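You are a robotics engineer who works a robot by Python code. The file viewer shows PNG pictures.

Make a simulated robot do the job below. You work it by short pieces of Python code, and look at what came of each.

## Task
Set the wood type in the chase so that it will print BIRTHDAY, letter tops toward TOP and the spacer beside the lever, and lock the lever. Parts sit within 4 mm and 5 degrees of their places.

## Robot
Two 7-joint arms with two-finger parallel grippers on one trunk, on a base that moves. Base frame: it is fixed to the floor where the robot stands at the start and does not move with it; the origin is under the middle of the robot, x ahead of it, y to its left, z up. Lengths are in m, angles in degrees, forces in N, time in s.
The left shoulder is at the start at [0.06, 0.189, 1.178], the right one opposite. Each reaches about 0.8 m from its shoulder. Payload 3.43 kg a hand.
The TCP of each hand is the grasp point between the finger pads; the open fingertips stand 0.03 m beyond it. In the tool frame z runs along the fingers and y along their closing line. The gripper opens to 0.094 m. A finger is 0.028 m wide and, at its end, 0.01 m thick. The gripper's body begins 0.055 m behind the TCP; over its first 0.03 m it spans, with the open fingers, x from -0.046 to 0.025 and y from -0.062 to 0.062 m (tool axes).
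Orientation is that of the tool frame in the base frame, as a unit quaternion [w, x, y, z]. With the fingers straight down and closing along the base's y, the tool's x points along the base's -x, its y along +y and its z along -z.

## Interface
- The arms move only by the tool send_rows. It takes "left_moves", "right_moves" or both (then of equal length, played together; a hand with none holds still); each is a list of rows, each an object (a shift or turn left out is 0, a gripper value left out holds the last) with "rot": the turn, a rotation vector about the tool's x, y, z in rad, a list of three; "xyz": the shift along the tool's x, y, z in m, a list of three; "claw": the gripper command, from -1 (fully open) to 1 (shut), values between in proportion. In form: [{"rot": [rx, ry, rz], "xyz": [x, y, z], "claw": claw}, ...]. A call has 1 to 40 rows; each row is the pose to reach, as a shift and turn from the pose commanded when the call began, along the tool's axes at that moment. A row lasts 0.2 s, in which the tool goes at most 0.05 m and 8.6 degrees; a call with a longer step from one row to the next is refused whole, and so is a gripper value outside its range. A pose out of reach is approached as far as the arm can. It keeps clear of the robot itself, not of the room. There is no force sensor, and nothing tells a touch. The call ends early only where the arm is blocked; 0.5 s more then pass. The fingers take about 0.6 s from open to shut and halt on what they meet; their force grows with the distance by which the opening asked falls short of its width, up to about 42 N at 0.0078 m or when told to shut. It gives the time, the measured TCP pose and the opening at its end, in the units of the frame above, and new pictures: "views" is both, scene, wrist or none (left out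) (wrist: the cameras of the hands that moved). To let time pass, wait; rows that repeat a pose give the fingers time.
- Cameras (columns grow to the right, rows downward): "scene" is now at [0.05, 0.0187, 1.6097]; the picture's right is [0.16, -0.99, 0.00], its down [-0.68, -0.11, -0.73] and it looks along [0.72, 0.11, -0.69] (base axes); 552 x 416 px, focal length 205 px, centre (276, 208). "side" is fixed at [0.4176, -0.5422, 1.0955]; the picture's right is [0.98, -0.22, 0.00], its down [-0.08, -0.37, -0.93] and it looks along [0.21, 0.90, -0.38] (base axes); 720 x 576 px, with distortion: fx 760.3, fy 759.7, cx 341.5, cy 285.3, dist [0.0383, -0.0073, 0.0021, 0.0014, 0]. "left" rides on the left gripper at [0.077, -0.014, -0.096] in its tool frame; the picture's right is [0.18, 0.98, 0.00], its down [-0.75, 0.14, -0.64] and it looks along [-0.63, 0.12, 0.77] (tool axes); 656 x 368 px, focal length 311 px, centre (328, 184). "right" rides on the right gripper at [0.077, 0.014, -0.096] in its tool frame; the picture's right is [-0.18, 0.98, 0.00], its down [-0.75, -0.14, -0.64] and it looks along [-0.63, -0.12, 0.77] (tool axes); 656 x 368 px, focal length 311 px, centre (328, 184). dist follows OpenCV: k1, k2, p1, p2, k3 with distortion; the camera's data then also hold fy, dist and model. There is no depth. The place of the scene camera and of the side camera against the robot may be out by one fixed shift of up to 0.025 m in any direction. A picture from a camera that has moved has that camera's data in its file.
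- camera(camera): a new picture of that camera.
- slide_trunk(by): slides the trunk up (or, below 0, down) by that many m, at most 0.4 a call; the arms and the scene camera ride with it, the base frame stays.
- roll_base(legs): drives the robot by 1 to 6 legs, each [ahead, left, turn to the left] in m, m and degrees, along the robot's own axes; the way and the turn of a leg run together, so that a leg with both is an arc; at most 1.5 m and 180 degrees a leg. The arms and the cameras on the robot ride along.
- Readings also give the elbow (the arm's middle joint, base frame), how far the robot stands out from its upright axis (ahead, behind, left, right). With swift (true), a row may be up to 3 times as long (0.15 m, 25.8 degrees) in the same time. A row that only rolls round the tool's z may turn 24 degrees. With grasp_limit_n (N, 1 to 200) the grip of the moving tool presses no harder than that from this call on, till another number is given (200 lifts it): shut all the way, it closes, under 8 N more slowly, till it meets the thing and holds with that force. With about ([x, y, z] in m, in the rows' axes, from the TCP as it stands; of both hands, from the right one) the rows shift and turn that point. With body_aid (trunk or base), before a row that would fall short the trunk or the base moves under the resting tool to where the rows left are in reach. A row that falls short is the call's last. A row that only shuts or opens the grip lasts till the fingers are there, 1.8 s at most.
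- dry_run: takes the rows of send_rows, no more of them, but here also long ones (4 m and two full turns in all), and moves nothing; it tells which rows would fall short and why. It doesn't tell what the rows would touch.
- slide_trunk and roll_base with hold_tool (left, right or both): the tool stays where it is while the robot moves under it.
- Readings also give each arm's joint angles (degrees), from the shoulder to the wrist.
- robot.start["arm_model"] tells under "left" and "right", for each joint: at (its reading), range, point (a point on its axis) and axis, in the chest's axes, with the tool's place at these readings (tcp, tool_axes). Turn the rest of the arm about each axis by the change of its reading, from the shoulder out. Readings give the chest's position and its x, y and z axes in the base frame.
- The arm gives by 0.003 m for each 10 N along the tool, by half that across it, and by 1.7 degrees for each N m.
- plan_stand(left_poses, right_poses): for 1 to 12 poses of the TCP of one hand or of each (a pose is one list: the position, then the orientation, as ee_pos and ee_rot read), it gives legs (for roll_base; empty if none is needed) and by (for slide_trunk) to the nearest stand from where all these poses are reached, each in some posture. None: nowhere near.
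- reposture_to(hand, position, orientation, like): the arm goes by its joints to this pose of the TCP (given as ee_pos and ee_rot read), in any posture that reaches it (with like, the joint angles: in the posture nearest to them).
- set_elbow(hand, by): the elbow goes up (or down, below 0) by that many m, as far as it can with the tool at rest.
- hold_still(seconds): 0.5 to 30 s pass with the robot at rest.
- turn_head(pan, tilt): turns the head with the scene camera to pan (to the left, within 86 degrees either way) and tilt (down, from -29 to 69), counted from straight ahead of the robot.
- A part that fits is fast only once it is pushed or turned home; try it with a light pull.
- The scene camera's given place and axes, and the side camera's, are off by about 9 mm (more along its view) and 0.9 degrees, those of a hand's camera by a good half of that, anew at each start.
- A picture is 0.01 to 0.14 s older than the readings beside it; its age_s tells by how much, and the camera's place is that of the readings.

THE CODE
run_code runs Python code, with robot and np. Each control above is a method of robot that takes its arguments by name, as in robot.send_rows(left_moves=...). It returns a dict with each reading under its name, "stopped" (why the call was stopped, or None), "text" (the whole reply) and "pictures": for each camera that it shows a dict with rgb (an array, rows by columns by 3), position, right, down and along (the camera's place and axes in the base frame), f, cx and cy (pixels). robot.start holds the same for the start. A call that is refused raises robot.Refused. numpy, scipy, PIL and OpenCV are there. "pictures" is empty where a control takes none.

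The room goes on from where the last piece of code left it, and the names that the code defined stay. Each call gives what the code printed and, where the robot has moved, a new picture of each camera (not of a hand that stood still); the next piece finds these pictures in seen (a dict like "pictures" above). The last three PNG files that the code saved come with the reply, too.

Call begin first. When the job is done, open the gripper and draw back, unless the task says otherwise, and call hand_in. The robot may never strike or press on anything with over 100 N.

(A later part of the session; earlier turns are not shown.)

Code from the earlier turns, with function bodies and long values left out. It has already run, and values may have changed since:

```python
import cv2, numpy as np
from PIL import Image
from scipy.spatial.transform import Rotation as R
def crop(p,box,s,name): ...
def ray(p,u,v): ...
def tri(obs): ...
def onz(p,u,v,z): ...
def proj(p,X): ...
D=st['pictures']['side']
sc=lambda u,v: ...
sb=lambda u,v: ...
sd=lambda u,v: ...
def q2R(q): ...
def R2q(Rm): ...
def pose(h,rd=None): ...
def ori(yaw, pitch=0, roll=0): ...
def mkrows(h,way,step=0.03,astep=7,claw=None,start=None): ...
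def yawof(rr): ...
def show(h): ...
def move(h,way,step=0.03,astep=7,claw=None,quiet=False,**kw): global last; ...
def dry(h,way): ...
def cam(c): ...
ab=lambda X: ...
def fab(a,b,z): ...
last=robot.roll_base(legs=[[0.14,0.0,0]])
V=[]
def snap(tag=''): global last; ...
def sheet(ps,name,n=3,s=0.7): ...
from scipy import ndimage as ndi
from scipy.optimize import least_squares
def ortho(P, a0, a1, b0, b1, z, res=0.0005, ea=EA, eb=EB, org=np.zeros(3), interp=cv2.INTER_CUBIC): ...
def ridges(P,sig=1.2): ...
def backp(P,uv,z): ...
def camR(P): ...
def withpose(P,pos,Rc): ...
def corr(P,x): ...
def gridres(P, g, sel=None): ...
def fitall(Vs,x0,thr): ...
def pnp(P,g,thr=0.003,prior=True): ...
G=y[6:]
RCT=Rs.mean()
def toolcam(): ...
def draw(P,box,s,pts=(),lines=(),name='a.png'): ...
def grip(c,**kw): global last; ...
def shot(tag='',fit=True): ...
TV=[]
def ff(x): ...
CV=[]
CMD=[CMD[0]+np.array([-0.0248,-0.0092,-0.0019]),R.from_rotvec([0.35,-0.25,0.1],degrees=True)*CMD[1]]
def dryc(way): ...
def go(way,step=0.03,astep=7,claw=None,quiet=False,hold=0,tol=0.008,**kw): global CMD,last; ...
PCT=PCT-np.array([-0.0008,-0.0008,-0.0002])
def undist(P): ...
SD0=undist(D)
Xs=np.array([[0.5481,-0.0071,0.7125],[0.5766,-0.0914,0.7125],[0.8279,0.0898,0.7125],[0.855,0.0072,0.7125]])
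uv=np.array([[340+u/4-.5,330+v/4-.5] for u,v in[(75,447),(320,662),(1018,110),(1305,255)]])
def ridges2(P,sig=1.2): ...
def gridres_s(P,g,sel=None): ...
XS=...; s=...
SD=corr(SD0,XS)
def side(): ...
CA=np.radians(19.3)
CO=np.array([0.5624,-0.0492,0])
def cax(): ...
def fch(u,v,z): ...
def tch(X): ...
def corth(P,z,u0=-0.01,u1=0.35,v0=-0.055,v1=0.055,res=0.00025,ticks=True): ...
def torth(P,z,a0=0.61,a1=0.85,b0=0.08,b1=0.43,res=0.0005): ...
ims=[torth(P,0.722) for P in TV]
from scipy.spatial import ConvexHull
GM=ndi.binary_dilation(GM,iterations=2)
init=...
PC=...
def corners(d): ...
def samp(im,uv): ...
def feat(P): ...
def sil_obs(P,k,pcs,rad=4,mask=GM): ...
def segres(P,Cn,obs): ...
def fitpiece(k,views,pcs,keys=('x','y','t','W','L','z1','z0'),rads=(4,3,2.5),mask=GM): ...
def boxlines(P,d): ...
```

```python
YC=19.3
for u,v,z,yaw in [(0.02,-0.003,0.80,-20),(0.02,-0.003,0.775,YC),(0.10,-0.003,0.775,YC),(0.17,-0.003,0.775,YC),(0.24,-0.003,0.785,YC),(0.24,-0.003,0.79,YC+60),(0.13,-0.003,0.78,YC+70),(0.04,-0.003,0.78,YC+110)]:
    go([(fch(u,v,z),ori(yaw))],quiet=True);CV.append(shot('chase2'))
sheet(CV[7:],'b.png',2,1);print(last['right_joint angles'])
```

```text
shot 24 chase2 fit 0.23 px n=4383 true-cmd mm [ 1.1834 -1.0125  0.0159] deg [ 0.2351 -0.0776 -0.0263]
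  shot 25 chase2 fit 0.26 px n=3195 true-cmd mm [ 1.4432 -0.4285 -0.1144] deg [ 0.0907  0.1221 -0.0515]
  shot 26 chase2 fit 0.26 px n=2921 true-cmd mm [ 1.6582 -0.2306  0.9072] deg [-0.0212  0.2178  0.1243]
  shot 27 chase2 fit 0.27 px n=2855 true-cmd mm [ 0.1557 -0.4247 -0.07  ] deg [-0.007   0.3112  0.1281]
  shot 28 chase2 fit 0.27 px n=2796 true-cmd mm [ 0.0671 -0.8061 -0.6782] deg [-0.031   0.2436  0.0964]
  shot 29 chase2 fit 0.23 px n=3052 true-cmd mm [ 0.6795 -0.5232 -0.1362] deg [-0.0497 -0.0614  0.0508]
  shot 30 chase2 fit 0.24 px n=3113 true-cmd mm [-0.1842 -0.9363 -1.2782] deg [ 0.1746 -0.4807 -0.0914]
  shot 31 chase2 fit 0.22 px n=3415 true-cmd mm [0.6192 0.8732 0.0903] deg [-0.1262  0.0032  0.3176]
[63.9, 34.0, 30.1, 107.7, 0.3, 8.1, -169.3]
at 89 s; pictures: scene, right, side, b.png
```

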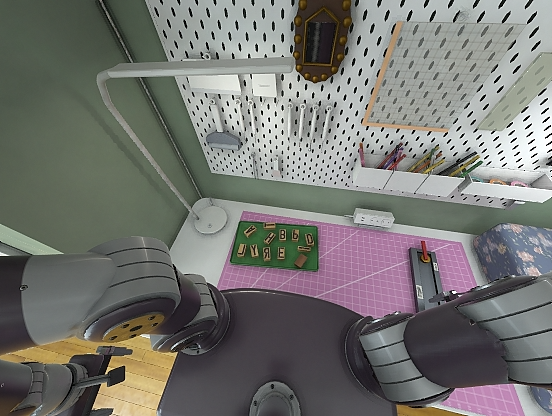

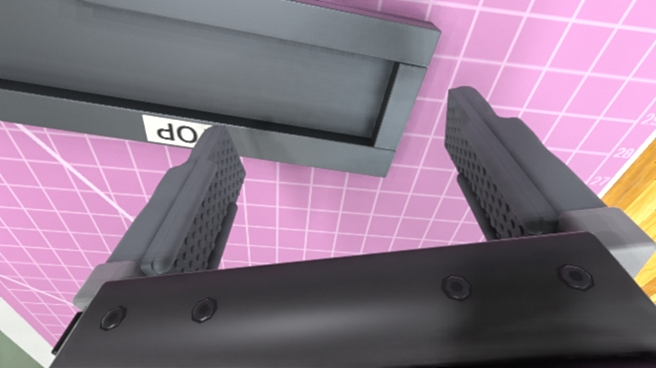

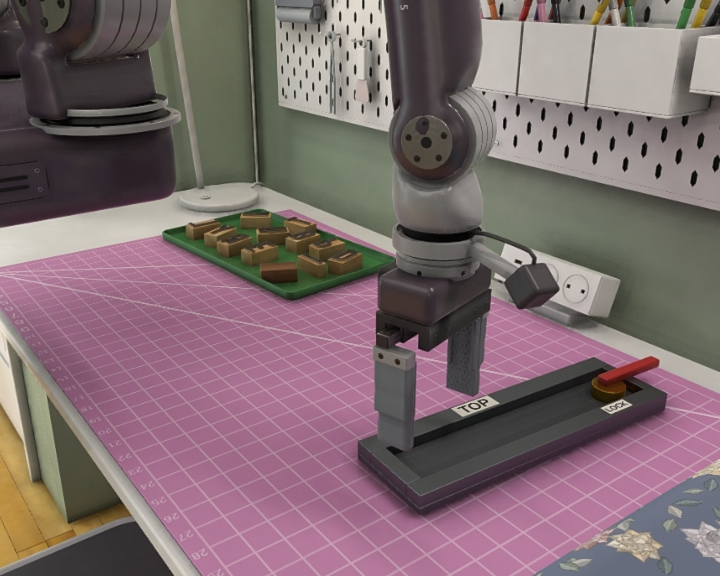

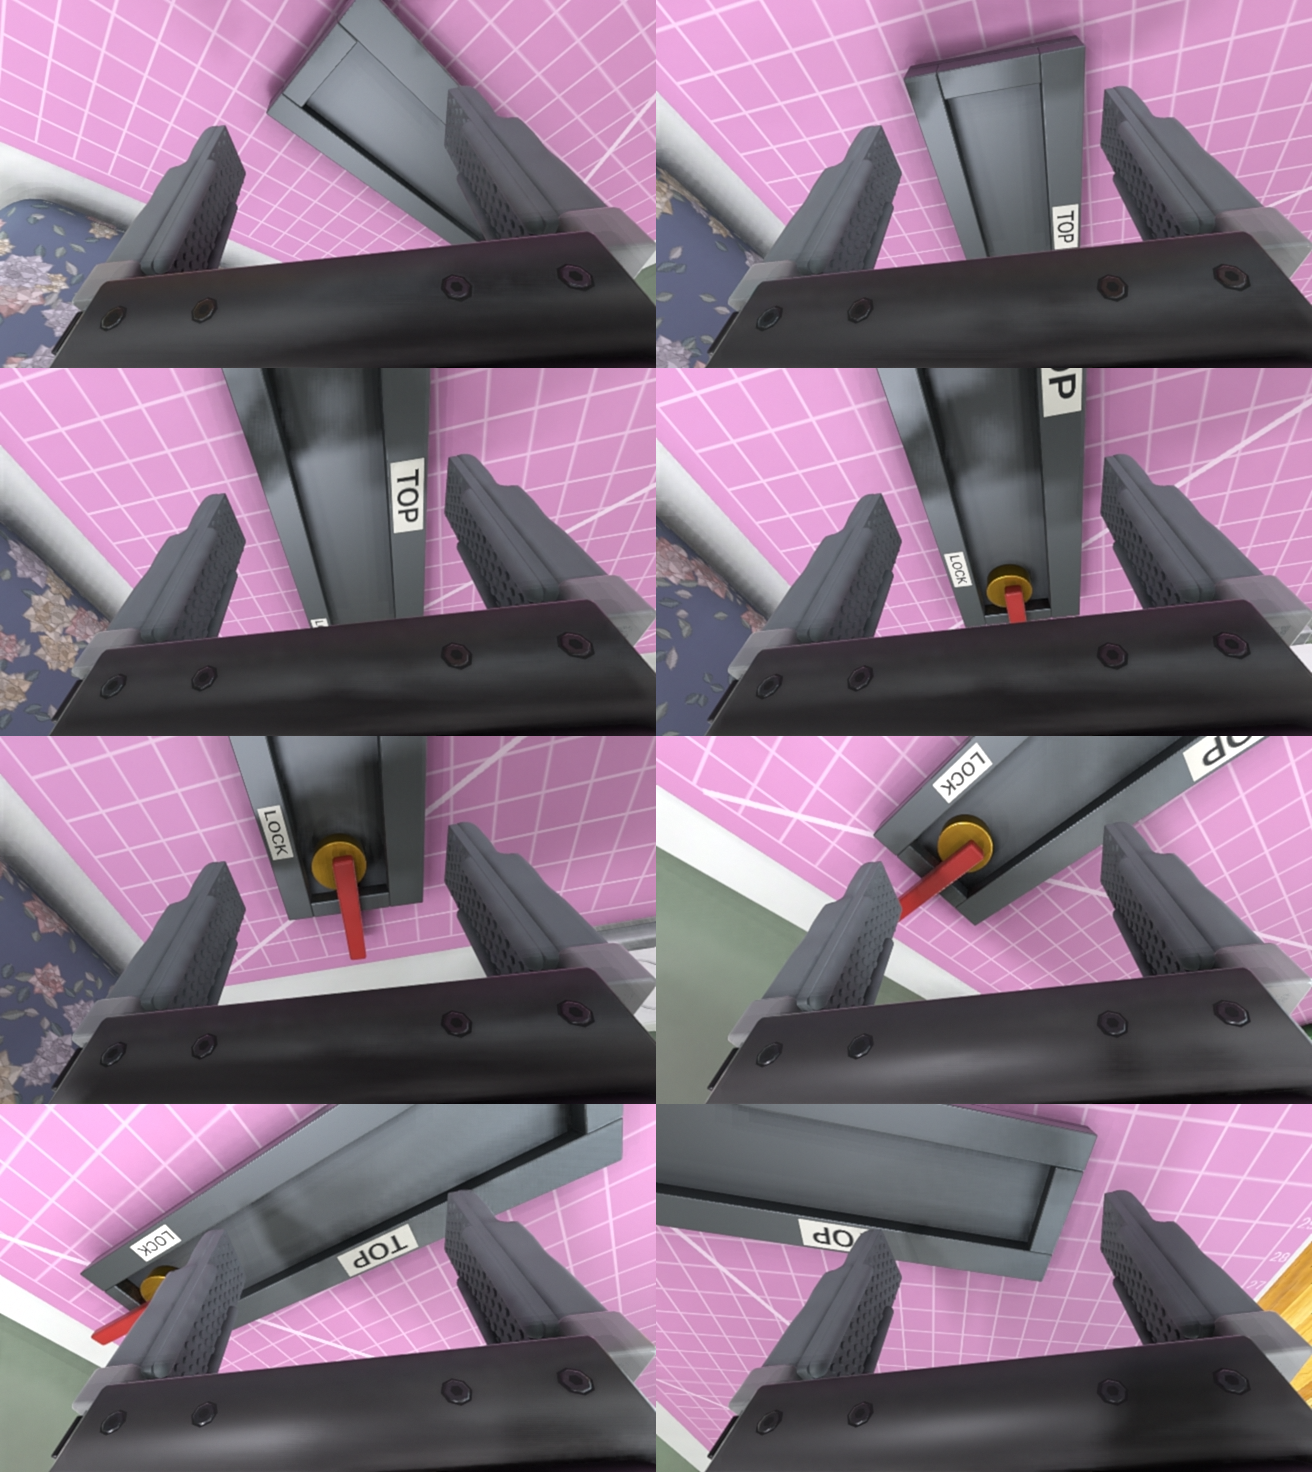

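```python
def prof(P,axis,along,across,z,mask=GM,chan=None):
    # axis 'v': profile across v, averaged over u in along
    e1,e2=cax();A,B=np.meshgrid(along,across,indexing='ij')
    U,Vv=(A,B) if axis=='v' else (B,A)
    X=CO+U[...,None]*e1+Vv[...,None]*e2+np.array([0,0,z]);uv=proj(P,X.reshape(-1,3)).reshape(A.shape+(2,))
    H,W=P['rgb'].shape[:2];ok=(uv[...,0]>1)&(uv[...,0]<W-2)&(uv[...,1]>1)&(uv[...,1]<H-2)&(((X-P['position'])@P['along'])>0.02)
    if mask is not None and H==368: ok&=~mask[np.clip(uv[...,1].astype(int),0,H-1),np.clip(uv[...,0].astype(int),0,W-1)]
    ok=ok.all(1)
    if ok.sum()<10: return None,None
    im=P['rgb'].astype(float).mean(2) if chan is None else chan(P['rgb'].astype(float))
    return ndi.map_coordinates(im,[uv[ok][...,1],uv[ok][...,0]],order=3,mode='nearest').mean(0),along[ok].mean()
def plot(curves,name,W=1300,H=420):
    ims=[]
    for xs,cs in curves:
        im=np.full((H,W,3),255,np.uint8);X=lambda x:int((x-xs[0])/(xs[-1]-xs[0])*(W-1))
        for x in np.arange(np.ceil(xs[0]*1000),xs[-1]*1000):
            cv2.line(im,(X(x/1000),0),(X(x/1000),H),(210,210,210),1);cv2.putText(im,'%d'%x,(X(x/1000)+2,12),0,0.4,(0,0,0),1)
        for n,(lab,c) in enumerate(cs):
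            col=[int(q) for q in cv2.cvtColor(np.uint8([[[n*37%180,255,200]]]),cv2.COLOR_HSV2RGB)[0,0]]
            cv2.polylines(im,[np.array([(X(x),int(H-1-y*H/200)) for x,y in zip(xs,c)])],False,col,1,cv2.LINE_AA);cv2.putText(im,lab,(5,30+14*n),0,0.45,col,1)
        ims.append(im)
    Image.fromarray(np.vstack(ims)).save(name)
ZT=0.7143;cur=[]
for axis,along,across in [('v',np.arange(0.03,0.10,0.001),np.arange(-0.036,-0.018,0.0001)),('v',np.arange(0.03,0.10,0.001),np.arange(0.013,0.031,0.0001)),('u',np.arange(-0.018,0.015,0.001),np.arange(0.006,0.026,0.0001))]:
    cs=[]
    for i,P in enumerate(CV+[SD]):
        c,m=prof(P,axis,along,across,ZT)
        if c is not None: cs.append(('%d '%i+str((tch(P['position'])*1000).round()),c))
    cur.append((across,cs))
plot(cur,'a.png')
```

```text
at 89 s; pictures: a.png
```

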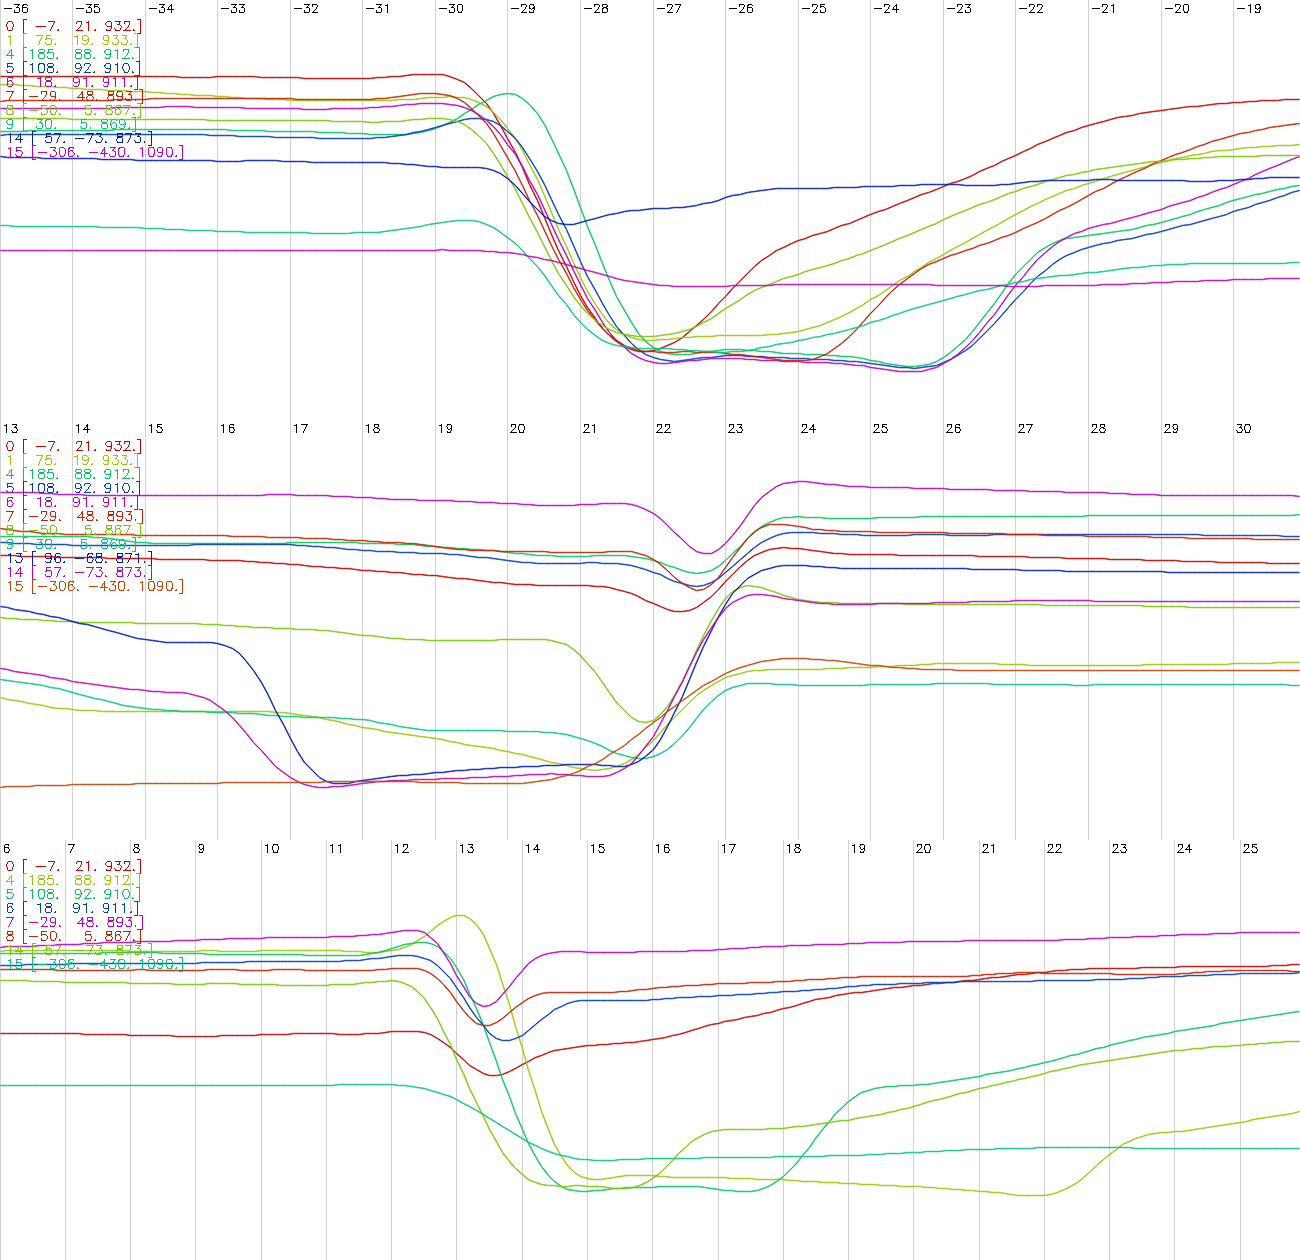

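```python
CO=fch(0.0137,-0.0029,0)   # origin now: middle of the end wall's inner face
for along in (np.arange(0.01,0.08,0.001),np.arange(0.16,0.205,0.001)):
    out=[]
    for i,P in enumerate(CV):
        row=[]
        for sg in(-1,1):
            xs=np.arange(0.0235,0.0275,0.00005)*sg;c,m=prof(P,'v',along,xs,ZT)
            row.append(np.nan if c is None or sg*(tch(P['position'])[1]-sg*0.025)>-0.012 else xs[np.gradient(c).argmax()]*1000)
        if not np.isnan(row).all(): out.append((i,np.round(row,2).tolist()))
    print(out)
ims=[corth(P,0.7175,0.21,0.33,-0.03,0.03,0.0002) for P in (CV[3],CV[4],CV[11],CV[12],CV[10],SD)]
Image.fromarray(np.vstack([np.hstack(ims[i:i+2]) for i in(0,2,4)])).save('a.png')
def rect(c,e,n,y0,y1,x0,x1): return np.array([c+e*y+n*x for y,x in((y0,x0),(y0,x1),(y1,x1),(y1,x0))])
def pdist(A,B):
    best=-1
    for Pn in(A,B):
        for i in range(4):
            d=Pn[(i+1)%4]-Pn[i];n=np.array([d[1],-d[0]])/np.linalg.norm(d);a=A@n;b=B@n;best=max(best,a.min()-b.max(),b.min()-a.max())
    return best
def clearance(k,flip=False,op=0.056,gone=''):
    d=PC[k];t=d['t']+np.pi*flip;e=np.array([np.cos(t),np.sin(t)]);f=np.array([e[1],-e[0]]);c=np.array([d['x'],d['y']])+f*(0.016-d['W']/2)*(k!='S')
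    out=[]
    for sg in(1,-1):
        Fr=rect(c,e,f,sg*op/2,sg*(op/2+0.0105),-0.014,0.014)
        out.append(min((round(pdist(Fr,corners(dd)[:4,:2])*1000,1),kk) for kk,dd in PC.items() if kk!=k and kk not in gone))
    return out
PC['S'].update(L=0.05);PC['S']['x']-=0.0015
for k in 'YADHTRIBS': print(k,clearance(k),clearance(k,True))
```

```text
[(0, [-25.65, nan]), (1, [-25.4, nan]), (4, [-25.05, nan]), (5, [-25.25, nan]), (6, [-25.45, nan]), (7, [-25.65, nan]), (8, [-25.8, 25.45]), (9, [-25.45, 25.45]), (13, [nan, 25.45]), (14, [nan, 25.3])]
[(0, [-25.25, nan]), (1, [-25.3, nan]), (2, [-25.2, nan]), (3, [-25.1, nan]), (4, [-25.05, nan]), (6, [-25.1, nan]), (7, [-25.2, nan]), (9, [-25.35, 25.85]), (10, [-25.25, 25.8]), (11, [-25.3, 25.85]), (12, [nan, 25.75]), (13, [nan, 25.65]), (14, [nan, 25.7])]
Y [(np.float64(15.8), 'L'), (np.float64(14.0), 'R')] [(np.float64(19.7), 'R'), (np.float64(10.1), 'L')]
A [(np.float64(29.6), 'L'), (np.float64(22.3), 'T')] [(np.float64(18.3), 'T'), (np.float64(26.0), 'L')]
D [(np.float64(-4.0), 'I'), (np.float64(20.4), 'P')] [(np.float64(26.2), 'P'), (np.float64(-2.4), 'I')]
H [(np.float64(5.5), 'B'), (np.float64(2.2), 'R')] [(np.float64(5.7), 'R'), (np.float64(6.8), 'T')]
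T [(np.float64(17.3), 'A'), (np.float64(12.2), 'B')] [(np.float64(5.6), 'B'), (np.float64(17.3), 'A')]
R [(np.float64(1.5), 'H'), (np.float64(23.9), 'E')] [(np.float64(24.1), 'Y'), (np.float64(1.5), 'H')]
I [(np.float64(9.2), 'P'), (np.float64(-1.9), 'D')] [(np.float64(15.5), 'D'), (np.float64(14.9), 'S')]
B [(np.float64(17.7), 'E'), (np.float64(14.9), 'T')] [(np.float64(20.7), 'T'), (np.float64(17.7), 'E')]
S [(np.float64(3.3), 'I'), (np.float64(40.1), 'E')] [(np.float64(40.1), 'E'), (np.float64(3.3), 'I')]
at 89 s; pictures: a.png
```

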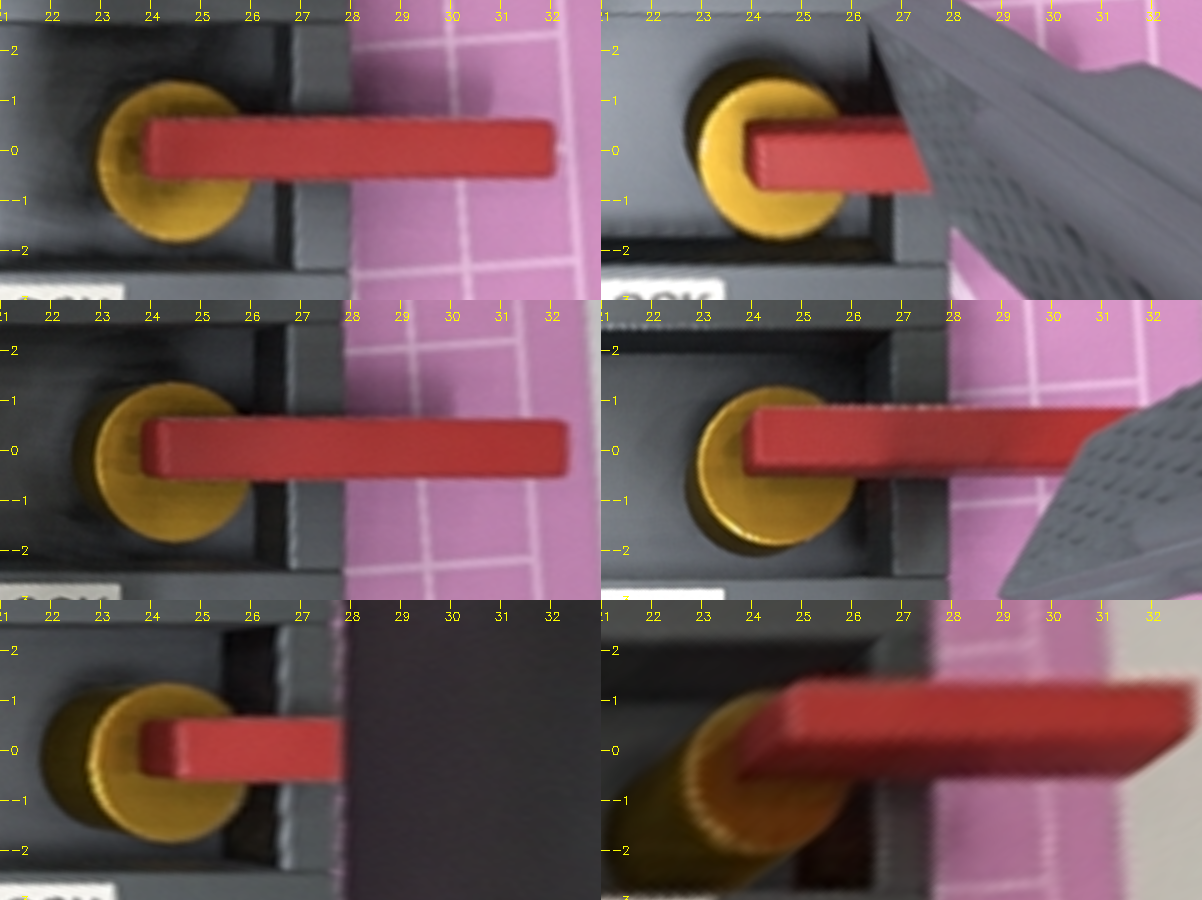

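```python
CO=fch(0,-0.0002,0);CA=np.radians(19.45);YC=19.45;ZF=0.7040
def gmask(o):
    C=withpose(V[0],PCT,RCT.as_matrix());m=np.zeros((368,656),np.uint8)
    cv2.fillPoly(m,[np.array([(40,368),(68,300),(100,278),(595,228),(656,290),(656,368)])],1)
    for s in(-1,1):
        for y0,y1,z0,z1,w in((0.0003,0.011,0.01,0.0305,0.014),(-0.0005,0.017,-0.05,0.016,0.0145),(0,0.022,-0.05,-0.02,0.016)):
            X=np.array([[x,s*(o/2+y),z] for x in(-w,w) for y in(y0,y1) for z in(z0,z1)]);cv2.fillConvexPoly(m,cv2.convexHull(proj(C,X).round().astype(np.int32)),1)
    return ndi.binary_dilation(m,iterations=2)
cl=lambda o:1-2*o/0.094
for k,d in PC.items():
    d['W']={'I':0.014,'S':0.030}.get(k,0.026);d['L']=0.05
def gpose(k,off=None,flip=False,z=0.741):
    d=PC[k];yaw=np.degrees(d['t'])-90+180*flip;yaw=(yaw+120)%360-120
    if off is None: off=0.016-d['W']/2
    f=np.array([np.cos(np.radians(yaw)),np.sin(np.radians(yaw)),0])
    return np.array([d['x'],d['y'],z])+f*off,yaw
def up(z):
    p=CMD[0].copy();p[2]=z;return (p,CMD[1])
def yawpath(p1,y1,n=2):
    p0=CMD[0];y0=yawof(CMD[1]);y0=(y0+120)%360-120
    return [(p0+(p1-p0)*i/n,ori(y0+(y1-y0)*i/n)) for i in range(1,n+1)]
go([up(0.82)],quiet=True)
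p,yaw=gpose('Y',z=0.81)
go(yawpath(fab(0.62,0.0,0.82),40),claw=cl(0.058),quiet=True)
go(yawpath(p,yaw))
P1=shot('Yh');fitpiece('Y',TV+[P1],PC,keys=('x','y','t'),mask=GM|gmask(0.058))
im=draw(P1,(160,0,520,260),3,lines=boxlines(P1,PC['Y']),name='a.png')
```

```text
read-cmd mm [ 0.2364 -0.3314  0.4   ] deg [-0.0421 -0.1065  0.1926] open 0.0577 J [-50.3, 65.0, -17.0, 102.9, 0.0, 28.9, 117.5] elbow [0.5767 0.2203] 1.2343
  shot 32 Yh fit 0.20 px n=3031 true-cmd mm [ 2.2541 -3.0398 -0.1375] deg [ 0.0462 -0.0901  0.1928]
Y ab [0.678  0.3512] t 46.7 W 26.0 L 50.0 z1 718.7 z0 699.3 rms 0.30 n 321
at 98 s; pictures: scene, right, side, a.png
```

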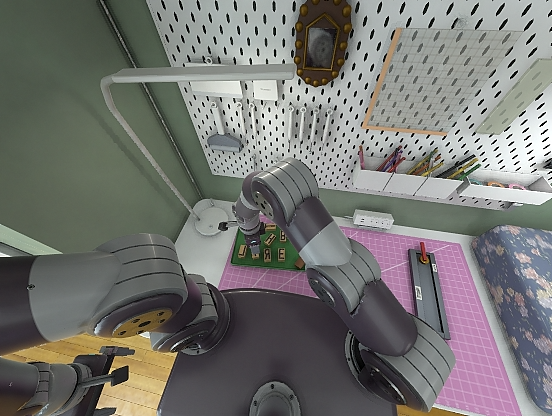

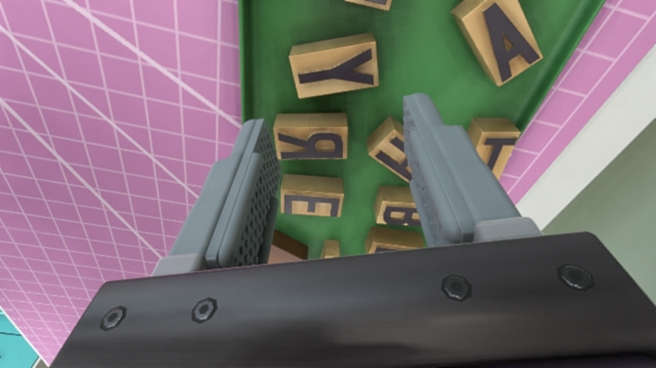

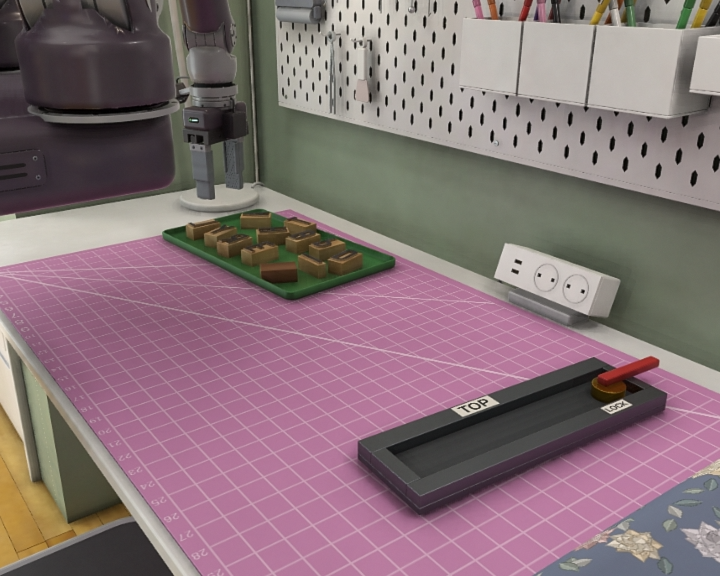

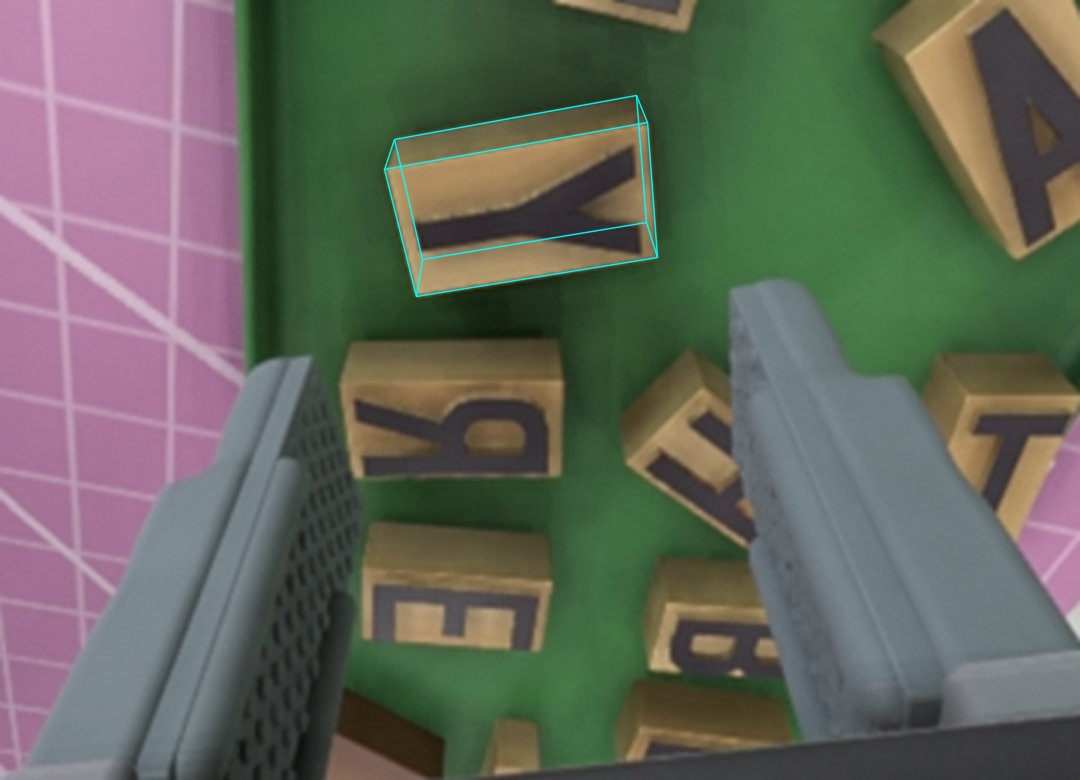

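```python
def fix(P,p,Rm):
    Tp,TR=P['T'];cp,cR=P['cmd']
    return (np.array(p)+(cp-Tp),cR*TR.inv()*Rm)
def err(P,p,Rm):
    Tp,TR=P['T'];return Rm.inv().apply(Tp-p)*1000,(Rm.inv()*TR).as_rotvec(degrees=True)
def intool(P,d):
    Tp,TR=P['T'];c=TR.inv().apply(np.array([d['x'],d['y'],d['z0']])-Tp);e=TR.inv().apply([np.cos(d['t']),np.sin(d['t']),0]);return c*1000,np.degrees(np.arctan2(e[0],abs(e[1])))
p,yaw=gpose('Y',z=0.758)
go([fix(P1,p,ori(yaw))],step=0.015)
P2=shot('Y2');print(err(P2,p,ori(yaw)))
tmp={k:dict(d) for k,d in PC.items()};fitpiece('Y',[P2],tmp,keys=('x','y','t'),mask=gmask(0.058));print(intool(P2,tmp['Y']),intool(P2,PC['Y']))
im=draw(P2,(160,0,520,260),3,lines=boxlines(P2,PC['Y']),name='a.png')
```

```text
read-cmd mm [-0.685  -0.9475 -0.5375] deg [ 0.0036 -0.1967  0.013 ] open 0.0577 J [-50.8, 72.2, -14.8, 97.5, -0.1, 25.2, 118.6] elbow [0.585  0.2364] 1.191
  shot 33 Y2 fit 0.22 px n=2600 true-cmd mm [ 1.0571 -3.5155 -0.3788] deg [-0.2465 -0.11    0.0504]
(array([ 0.5458, -1.1667,  0.2413]), array([ 0.1991, -0.2152,  0.1427]))
Y ab [0.678  0.3514] t 46.6 W 26.0 L 50.0 z1 718.7 z0 699.3 rms 0.30 n 154
(array([ 2.8408,  1.4432, 58.4904]), np.float64(-0.016995394381699315)) (array([ 2.677 ,  1.3636, 58.4912]), np.float64(0.14228632169939653))
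at 99 s; pictures: scene, right, side, a.png
```

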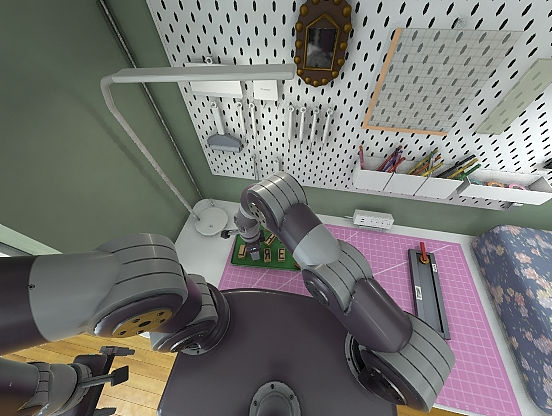

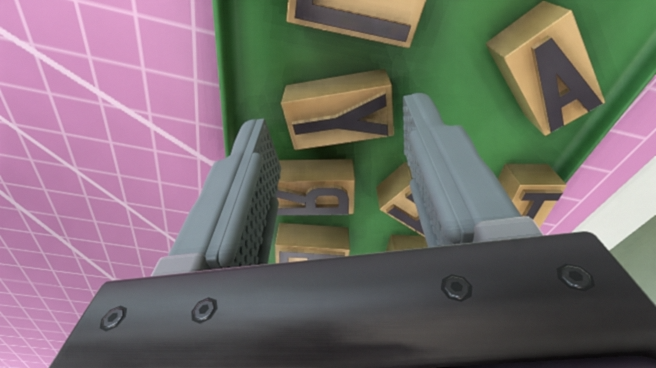

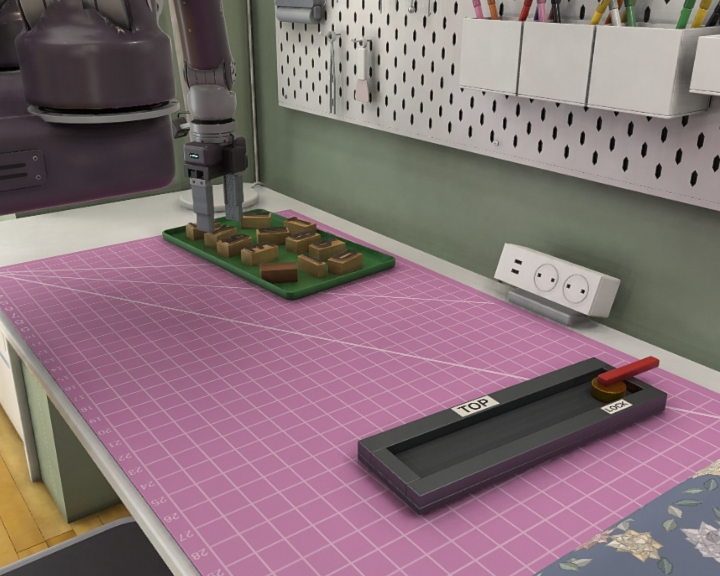

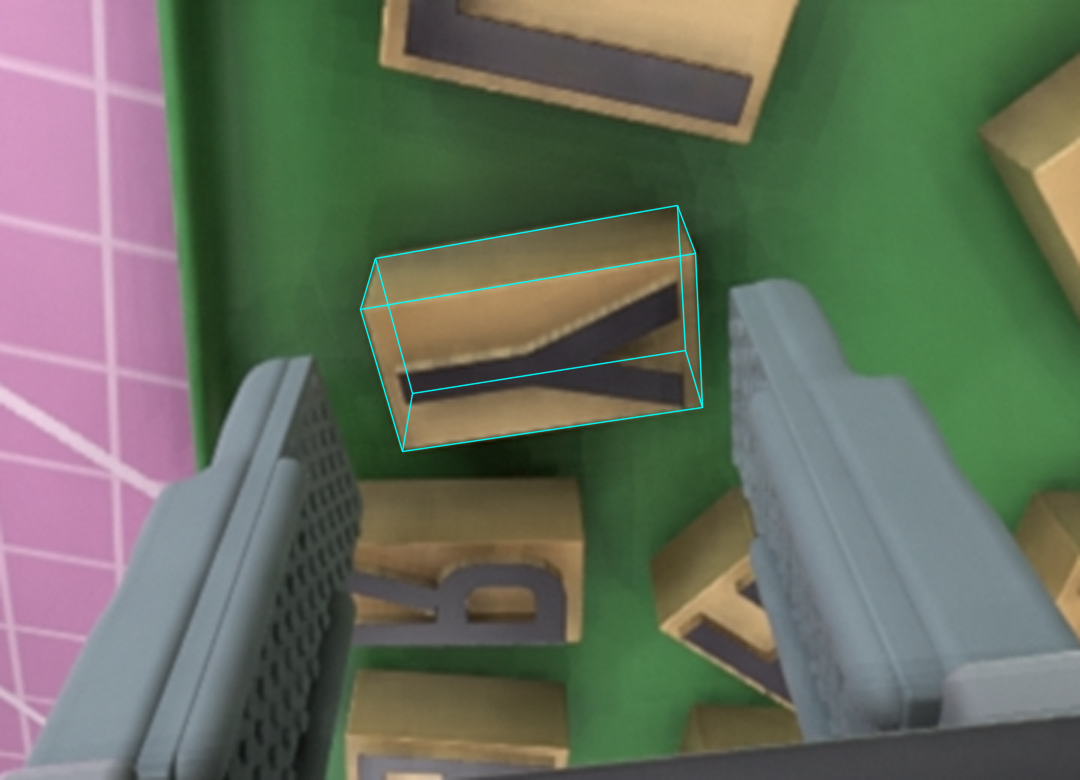

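```python
p,yaw=gpose('Y',z=0.741)
go([fix(P2,p,ori(yaw))],step=0.006)
P3=shot('Y3');print(err(P3,p,ori(yaw)))
grip(1,grasp_limit_n=14)
P4=shot('Y4');print(err(P4,p,ori(yaw)))
go([up(CMD[0][2]+0.012)+(0.004,),up(0.80)+(0.015,)])
P5=shot('Y5')
Image.fromarray(np.hstack([draw(P,(240,50,440,210),3,name=None) for P in (P3,P4,P5)])).save('a.png')
```

```text
read-cmd mm [-0.782  -0.6232 -1.2788] deg [-0.2686  0.1457 -0.1289] open 0.0577 J [-50.5, 74.5, -14.2, 95.6, 0.8, 24.0, 117.5] elbow [0.5908 0.2416] 1.1795
  shot 34 Y3 fit 0.23 px n=2358 true-cmd mm [ 1.6929 -3.1186 -0.0628] deg [-0.1551  0.1667 -0.1767]
(array([-0.191 ,  0.7247, -0.316 ]), array([0.1227, 0.2639, 0.2276]))
open 0.0497 None
  shot 35 Y4 fit 0.23 px n=2475 true-cmd mm [ 1.4257 -3.0724  0.0883] deg [-0.2335  0.1221 -0.143 ]
(array([ 0.0352,  0.5753, -0.4671]), array([0.1492, 0.1777, 0.1939]))
read-cmd mm [ 0.318   0.6768 -1.6   ] deg [-0.311   0.0394 -0.2355] open 0.0497 J [-50.6, 66.0, -14.8, 100.2, 0.5, 28.6, 117.9] elbow [0.5787 0.2308] 1.2257
  shot 36 Y5 fit 0.21 px n=3169 true-cmd mm [ 0.9942 -3.3053 -1.1073] deg [-0.2457  0.0426 -0.1395]
at 103 s; pictures: scene, right, side, a.png
```

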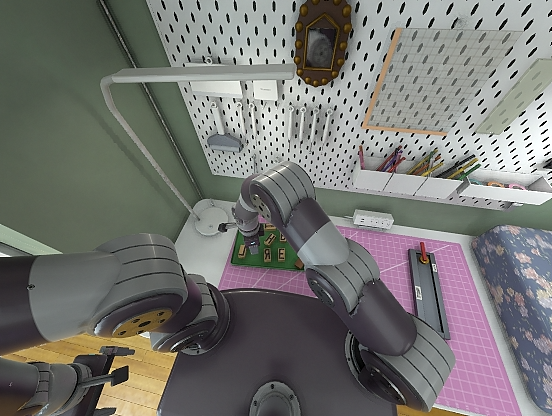

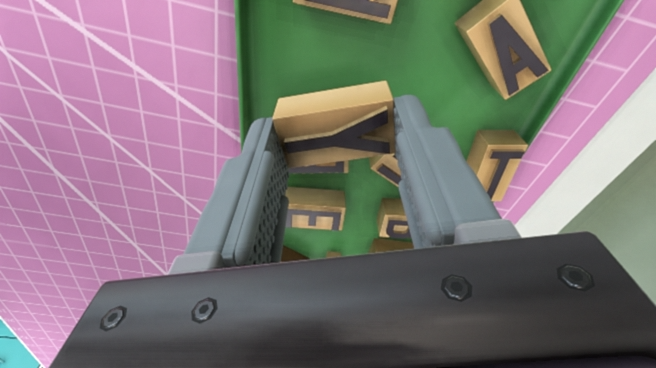

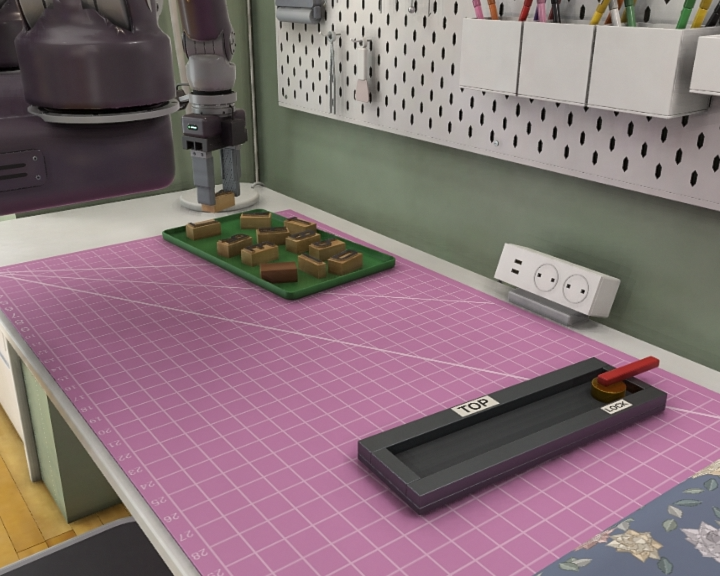

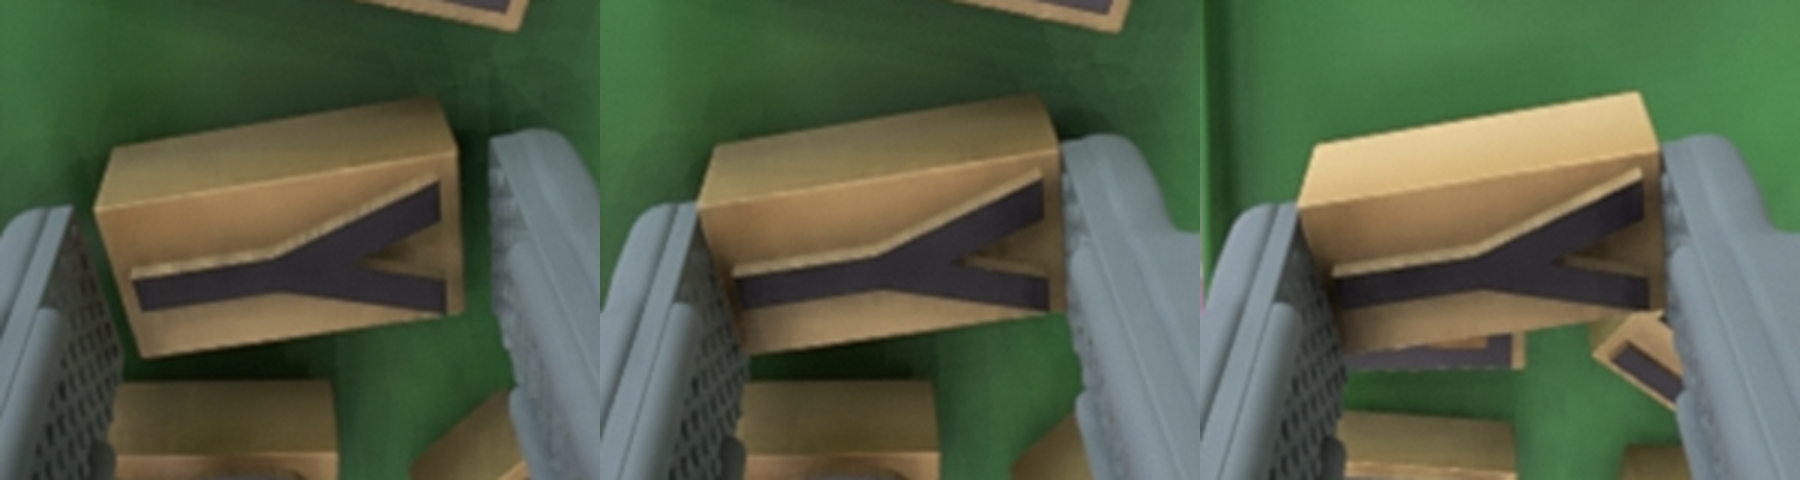

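```python
del PC['Y']
HT=0.0208
def hcorners(h):
    # h: x,y,z (bottom centre in tool frame), rx,ry,rz ; order: top(near+,near-,far-,far+), bottom
    X=np.array([[sx*h['W']/2,sy*0.025,z] for z in(-h['H'],0) for sx,sy in((1,1),(1,-1),(-1,-1),(-1,1))])
    return R.from_rotvec([h['rx'],h['ry'],h['rz']]).apply(X)+[h['x'],h['y'],h['z']]
def inhand(P,h,edges=((4,5),(0,4),(1,5),(2,3),(0,1)),verbose=True):
    C=withpose(P,PCT,RCT.as_matrix());im=P['rgb'].astype(float);F=ndi.gaussian_filter(im[...,0]-im[...,2],0.5);Gy=ndi.gaussian_filter(im[...,1],0.5)
    h=dict(h);h0=dict(h);keys=('x','y','z','rx','ry','rz');sig=(0.002,0.001,0.0005,0.005,0.01,0.02)
    for rad in(4,2.5,2.5):
        uv=proj(C,hcorners(h));cen=uv.mean(0);ob=[]
        for i,j in edges:
            ln=np.linalg.norm(uv[j]-uv[i]);d=(uv[j]-uv[i])/ln;n=np.array([d[1],-d[0]]);n*=np.sign(n@(uv[i]-cen))
            t0,t1=(6,ln-2.5) if (i,j) in((0,4),(1,5)) else (4,ln-4)
            for t in np.arange(t0,t1,1.0 if ln<40 else 3.0):
                p=uv[i]+d*t;ss=np.arange(-rad,rad+.01,0.125)
                g=-np.gradient(ndi.gaussian_filter1d(samp(Gy if (i,j)==(0,1) else F,p+ss[:,None]*n),3,mode='nearest'))
                if (i,j)==(0,1): g=np.abs(g)
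                m=g.argmax()
                if m<3 or m>len(ss)-4 or g[m]<0.8: continue
                ob.append((i,j,p+ss[m]*n))
        def f(x):
            hh=dict(h);hh.update(zip(keys,x));return np.r_[segres(C,hcorners(hh),ob),[(hh[q]-h0[q])/s for q,s in zip(keys,sig)]]
        s=least_squares(f,[h[q] for q in keys],loss='soft_l1',f_scale=0.4,x_scale=.001);h.update(zip(keys,s.x))
    if verbose: print('  inhand xyz',s.x[:3]*1000,'deg',np.degrees(s.x[3:]),'rms %.2f n %d'%(np.sqrt(np.mean(s.fun**2)),len(ob)))
    return h
def hlines(P,h):
    uv=proj(withpose(P,PCT,RCT.as_matrix()),hcorners(h));return [uv[[0,1,2,3,0]],uv[[0,4,5,1]]]
def chlines(P):
    return [proj(P,np.array([fch(0.265,0.0255,ZT),fch(0,0.0255,ZT),fch(0,-0.0255,ZT),fch(0.265,-0.0255,ZT)]))]
def chlines(P):
    u0=max(0,tch(P['position'])[0]+0.01)
    return [proj(P,np.array([fch(0.265,0.0255,ZT),fch(u0,0.0255,ZT),fch(u0,-0.0255,ZT),fch(0.265,-0.0255,ZT)]))]
def ppose(h,u,v,zb):
    Rm=ori(YC)*R.from_rotvec([h['rx'],h['ry'],h['rz']]).inv();return fch(u,v,zb)-Rm.apply([h['x'],h['y'],h['z']]),Rm
def where(P,h):
    Tp,TR=P['T'];c=tch(Tp+TR.apply([h['x'],h['y'],h['z']]));a=(TR*R.from_rotvec([h['rx'],h['ry'],h['rz']])*ori(YC).inv()).as_rotvec(degrees=True)
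    a=R.from_euler('z',-YC,degrees=True).apply(a);print('  piece bottom centre u,v,z',c*1000,'tilt about u,v,z',a);return c,a
def slotv(P,u0,u1):
    row=[]
    for sg in(-1,1):
        xs=np.arange(0.0235,0.0275,0.00005)*sg;c,m=prof(P,'v',np.arange(u0,u1,0.001),xs,ZT,mask=gmask(0.05));row.append(np.nan if c is None else xs[np.gradient(c).argmax()]*1000)
    print('  slot edges',np.round(row,2),'mid %.2f'%np.mean(row));return np.mean(row)/1000
H0=dict(x=0.003,y=0,z=0.043,rx=0,ry=0,rz=0,W=0.026,H=HT)
h=inhand(P5,H0)
go(yawpath(fab(0.62,0.0,0.81),10),quiet=True)
p,Rm=ppose(h,0.020,0,ZT+0.03)
go([(p,Rm)])
P6=shot('Y6');h=inhand(P6,H0);where(P6,h)
p,Rm=ppose(h,0.020,0,ZT+0.004)
go([fix(P6,p,Rm)],step=0.01)
P7=shot('Y7');h=inhand(P7,H0);where(P7,h);slotv(P7,0.05,0.12)
draw(P7,(220,40,460,240),5,lines=hlines(P7,h)+chlines(P7),name='a.png');
```

```text
inhand xyz [ 2.7779 -0.2048 44.5811] deg [-0.0001  0.4955  0.1833] rms 0.51 n 128
!! None [-2.1974 10.4407 -0.6034]
Traceback (most recent call last):
  File "code29", line 49, in <module>
    go([(p,Rm)])
    ~~^^^^^^^^^^
  File "code19", line 15, in go
    print('!!',last['stopped'],(p-CMD[0])*1000); CMD=[p,rr]; raise RuntimeError(last['text'])
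                                                             ^^^^^^^^^^^^^^^^^^^^^^^^^^^^^^^^
RuntimeError: t: 111.8
left_ee_pos: [-0.0085, 0.6156, 0.9019]
left_ee_rot: [-0.001, 0.884, -0.467, 0.0]
left_opening: 0.0939
left_joint angles: [128.7, -4.0, 40.6, 124.4, 0.0, 19.0, -28.7]
left_elbow: [0.0984, 0.5605, 1.3514]
right_ee_pos: [0.5952, -0.0295, 0.7883]
right_ee_rot: [0.01, -0.169, 0.986, 0.0]
right_opening: 0.0497
right_joint angles: [63.9, 51.1, -2.0, 129.4, -133.9, -1.0, 74.9]
right_elbow: [0.5605, -0.0043, 1.263]
right hand out of reach, approached as far as the arm can: row 11 (row 11: joint 5 at its end (1 is at the shoulder); short by 0.011 m and 0.0 degrees)
right joints allow a turn about the tool's z of: [70.0, -270.0]
trunk travel left (down, up): [-0.653, 0.337]
robot x, y, heading: [0.2213, 0.3115, 24.3]
stands out: [0.25, 0.254, 0.423, 0.524]
chest position: [0.2209, 0.3131, 1.086]
chest axes: [[0.9113, 0.4117, 0.0003], [-0.4117, 0.9113, 0.0006], [-0.0001, -0.0007, 1.0]]
head pan, tilt: [10.0, 55.0]
at 112 s; pictures: scene, right, side
```

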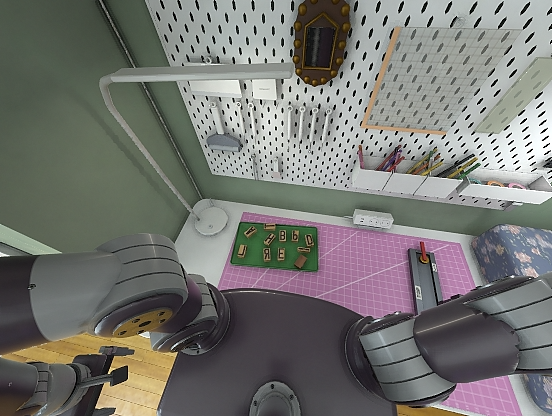

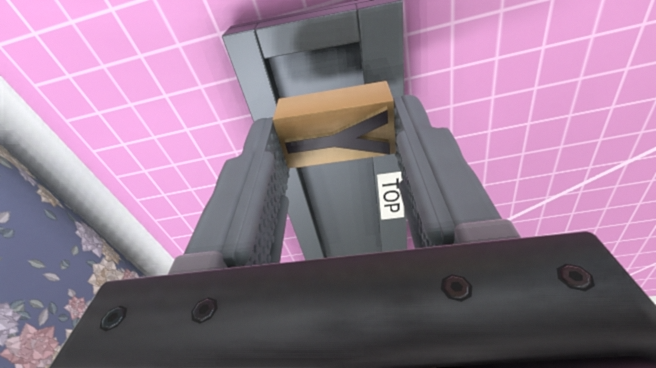

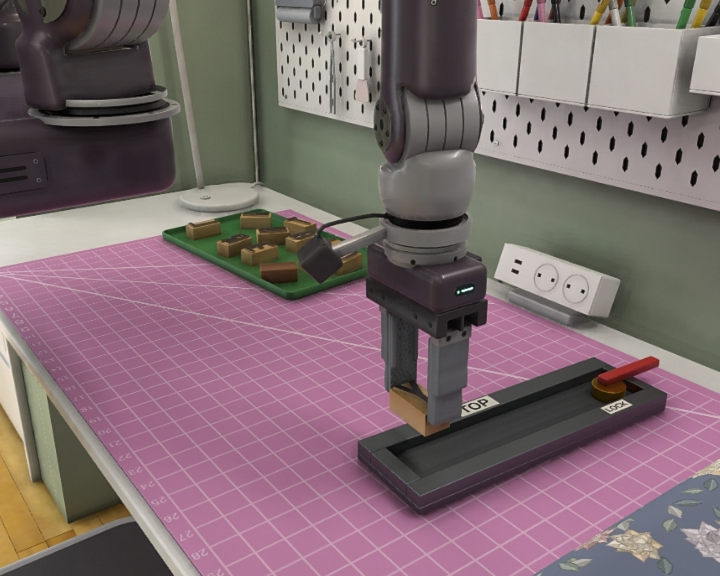

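```python
from scipy.optimize import fsolve
def plan_j(p,yaw,j3,chest=None):
    ch=np.array(last['chest position']);hd=np.radians(24.3)
    sh=ch+R.from_euler('z',hd).apply([0.059,-0.19,0]);sh[2]=chest or sh[2]
    d=np.array(p)+[0,0,0.205]-sh;rad=np.hypot(d[0],d[1]);j1=-np.degrees(np.arctan2(d[1],d[0])-hd)
    def f(x):
        a=np.radians([x[0],x[0]+j3+12.3,x[0]+j3+x[1]-7.4]);l=np.array([0.1587,0.1625,0.2727]);return [l@np.sin(a)-rad,l@np.cos(a)-d[2]]
    j2,j4=fsolve(f,[30,100]);return np.array([j1,j2,j3,j4,0,180-j2-j3-j4,-(yaw-24.3)-j1])
for chest in(1.086,1.04,1.0):
    for n,p in [('near',fch(0.02,0,0.747)),('mid',fab(0.67,-0.02,0.80)),('A',fab(0.765,0.389,0.80)),('lever',fch(0.3,0,0.78))]:
        print(chest,n,[plan_j(p,19,j3,chest).round()[[1,3,5]].tolist() for j3 in(-10,10,30,50)])
go([up(0.85)],tol=0.02)
```

```text
1.086 near [[64.0, 128.0, -2.0], [53.0, 117.0, -0.0], [42.0, 105.0, 3.0], [31.0, 91.0, 8.0]]
1.086 mid [[52.0, 140.0, -2.0], [42.0, 129.0, -1.0], [30.0, 117.0, 3.0], [17.0, 104.0, 9.0]]
1.086 A [[76.0, 65.0, 49.0], [67.0, 53.0, 50.0], [60.0, 34.0, 55.0], [62.0, -0.0, 69.0]]
1.086 lever [[75.0, 73.0, 42.0], [66.0, 61.0, 43.0], [58.0, 44.0, 48.0], [54.0, 19.0, 56.0]]
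1.04 near [[55.0, 132.0, 3.0], [44.0, 121.0, 5.0], [33.0, 109.0, 8.0], [21.0, 95.0, 14.0]]
1.04 mid [[43.0, 142.0, 5.0], [32.0, 131.0, 7.0], [20.0, 120.0, 10.0], [7.0, 107.0, 16.0]]
1.04 A [[70.0, 68.0, 52.0], [61.0, 55.0, 54.0], [54.0, 37.0, 59.0], [53.0, 8.0, 69.0]]
1.04 lever [[69.0, 76.0, 45.0], [59.0, 64.0, 47.0], [52.0, 48.0, 51.0], [47.0, 24.0, 59.0]]
1.0 near [[47.0, 134.0, 9.0], [37.0, 123.0, 11.0], [25.0, 111.0, 14.0], [13.0, 97.0, 20.0]]
1.0 mid [[35.0, 143.0, 13.0], [24.0, 132.0, 14.0], [12.0, 120.0, 18.0], [-1.0, 107.0, 24.0]]
1.0 A [[66.0, 68.0, 56.0], [56.0, 56.0, 58.0], [49.0, 38.0, 63.0], [48.0, 9.0, 73.0]]
1.0 lever [[64.0, 77.0, 49.0], [54.0, 65.0, 51.0], [47.0, 49.0, 55.0], [42.0, 26.0, 62.0]]
!! None [  0.3   0.1 -47.8]
Traceback (most recent call last):
  File "code30", line 13, in <module>
    go([up(0.85)],tol=0.02)
    ~~^^^^^^^^^^^^^^^^^^^^^
  File "code19", line 15, in go
    print('!!',last['stopped'],(p-CMD[0])*1000); CMD=[p,rr]; raise RuntimeError(last['text'])
                                                             ^^^^^^^^^^^^^^^^^^^^^^^^^^^^^^^^
RuntimeError: t: 112.8
left_ee_pos: [-0.0084, 0.6156, 0.9019]
left_ee_rot: [-0.001, 0.884, -0.467, -0.001]
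left_opening: 0.0939
left_joint angles: [128.7, -4.0, 40.6, 124.4, 0.0, 19.0, -28.7]
left_elbow: [0.0984, 0.5605, 1.3514]
right_ee_pos: [0.5955, -0.0294, 0.8022]
right_ee_rot: [0.012, -0.169, 0.986, -0.001]
right_opening: 0.0497
right_joint angles: [64.1, 53.6, -11.9, 135.5, -151.8, -2.2, 92.7]
right_elbow: [0.5539, 0.0006, 1.276]
right hand out of reach, approached as far as the arm can: row 1 (row 1: joint 5 at its end (1 is at the shoulder); short by 0.007 m and 0.0 degrees)
right joints allow a turn about the tool's z of: [70.0, -270.0]
trunk travel left (down, up): [-0.658, 0.332]
robot x, y, heading: [0.2213, 0.3115, 24.3]
stands out: [0.247, 0.254, 0.423, 0.52]
chest position: [0.221, 0.3131, 1.086]
chest axes: [[0.9113, 0.4117, 0.0003], [-0.4117, 0.9113, 0.0006], [0.0, -0.0007, 1.0]]
head pan, tilt: [10.0, 55.0]
at 113 s; pictures: scene, right, side
```

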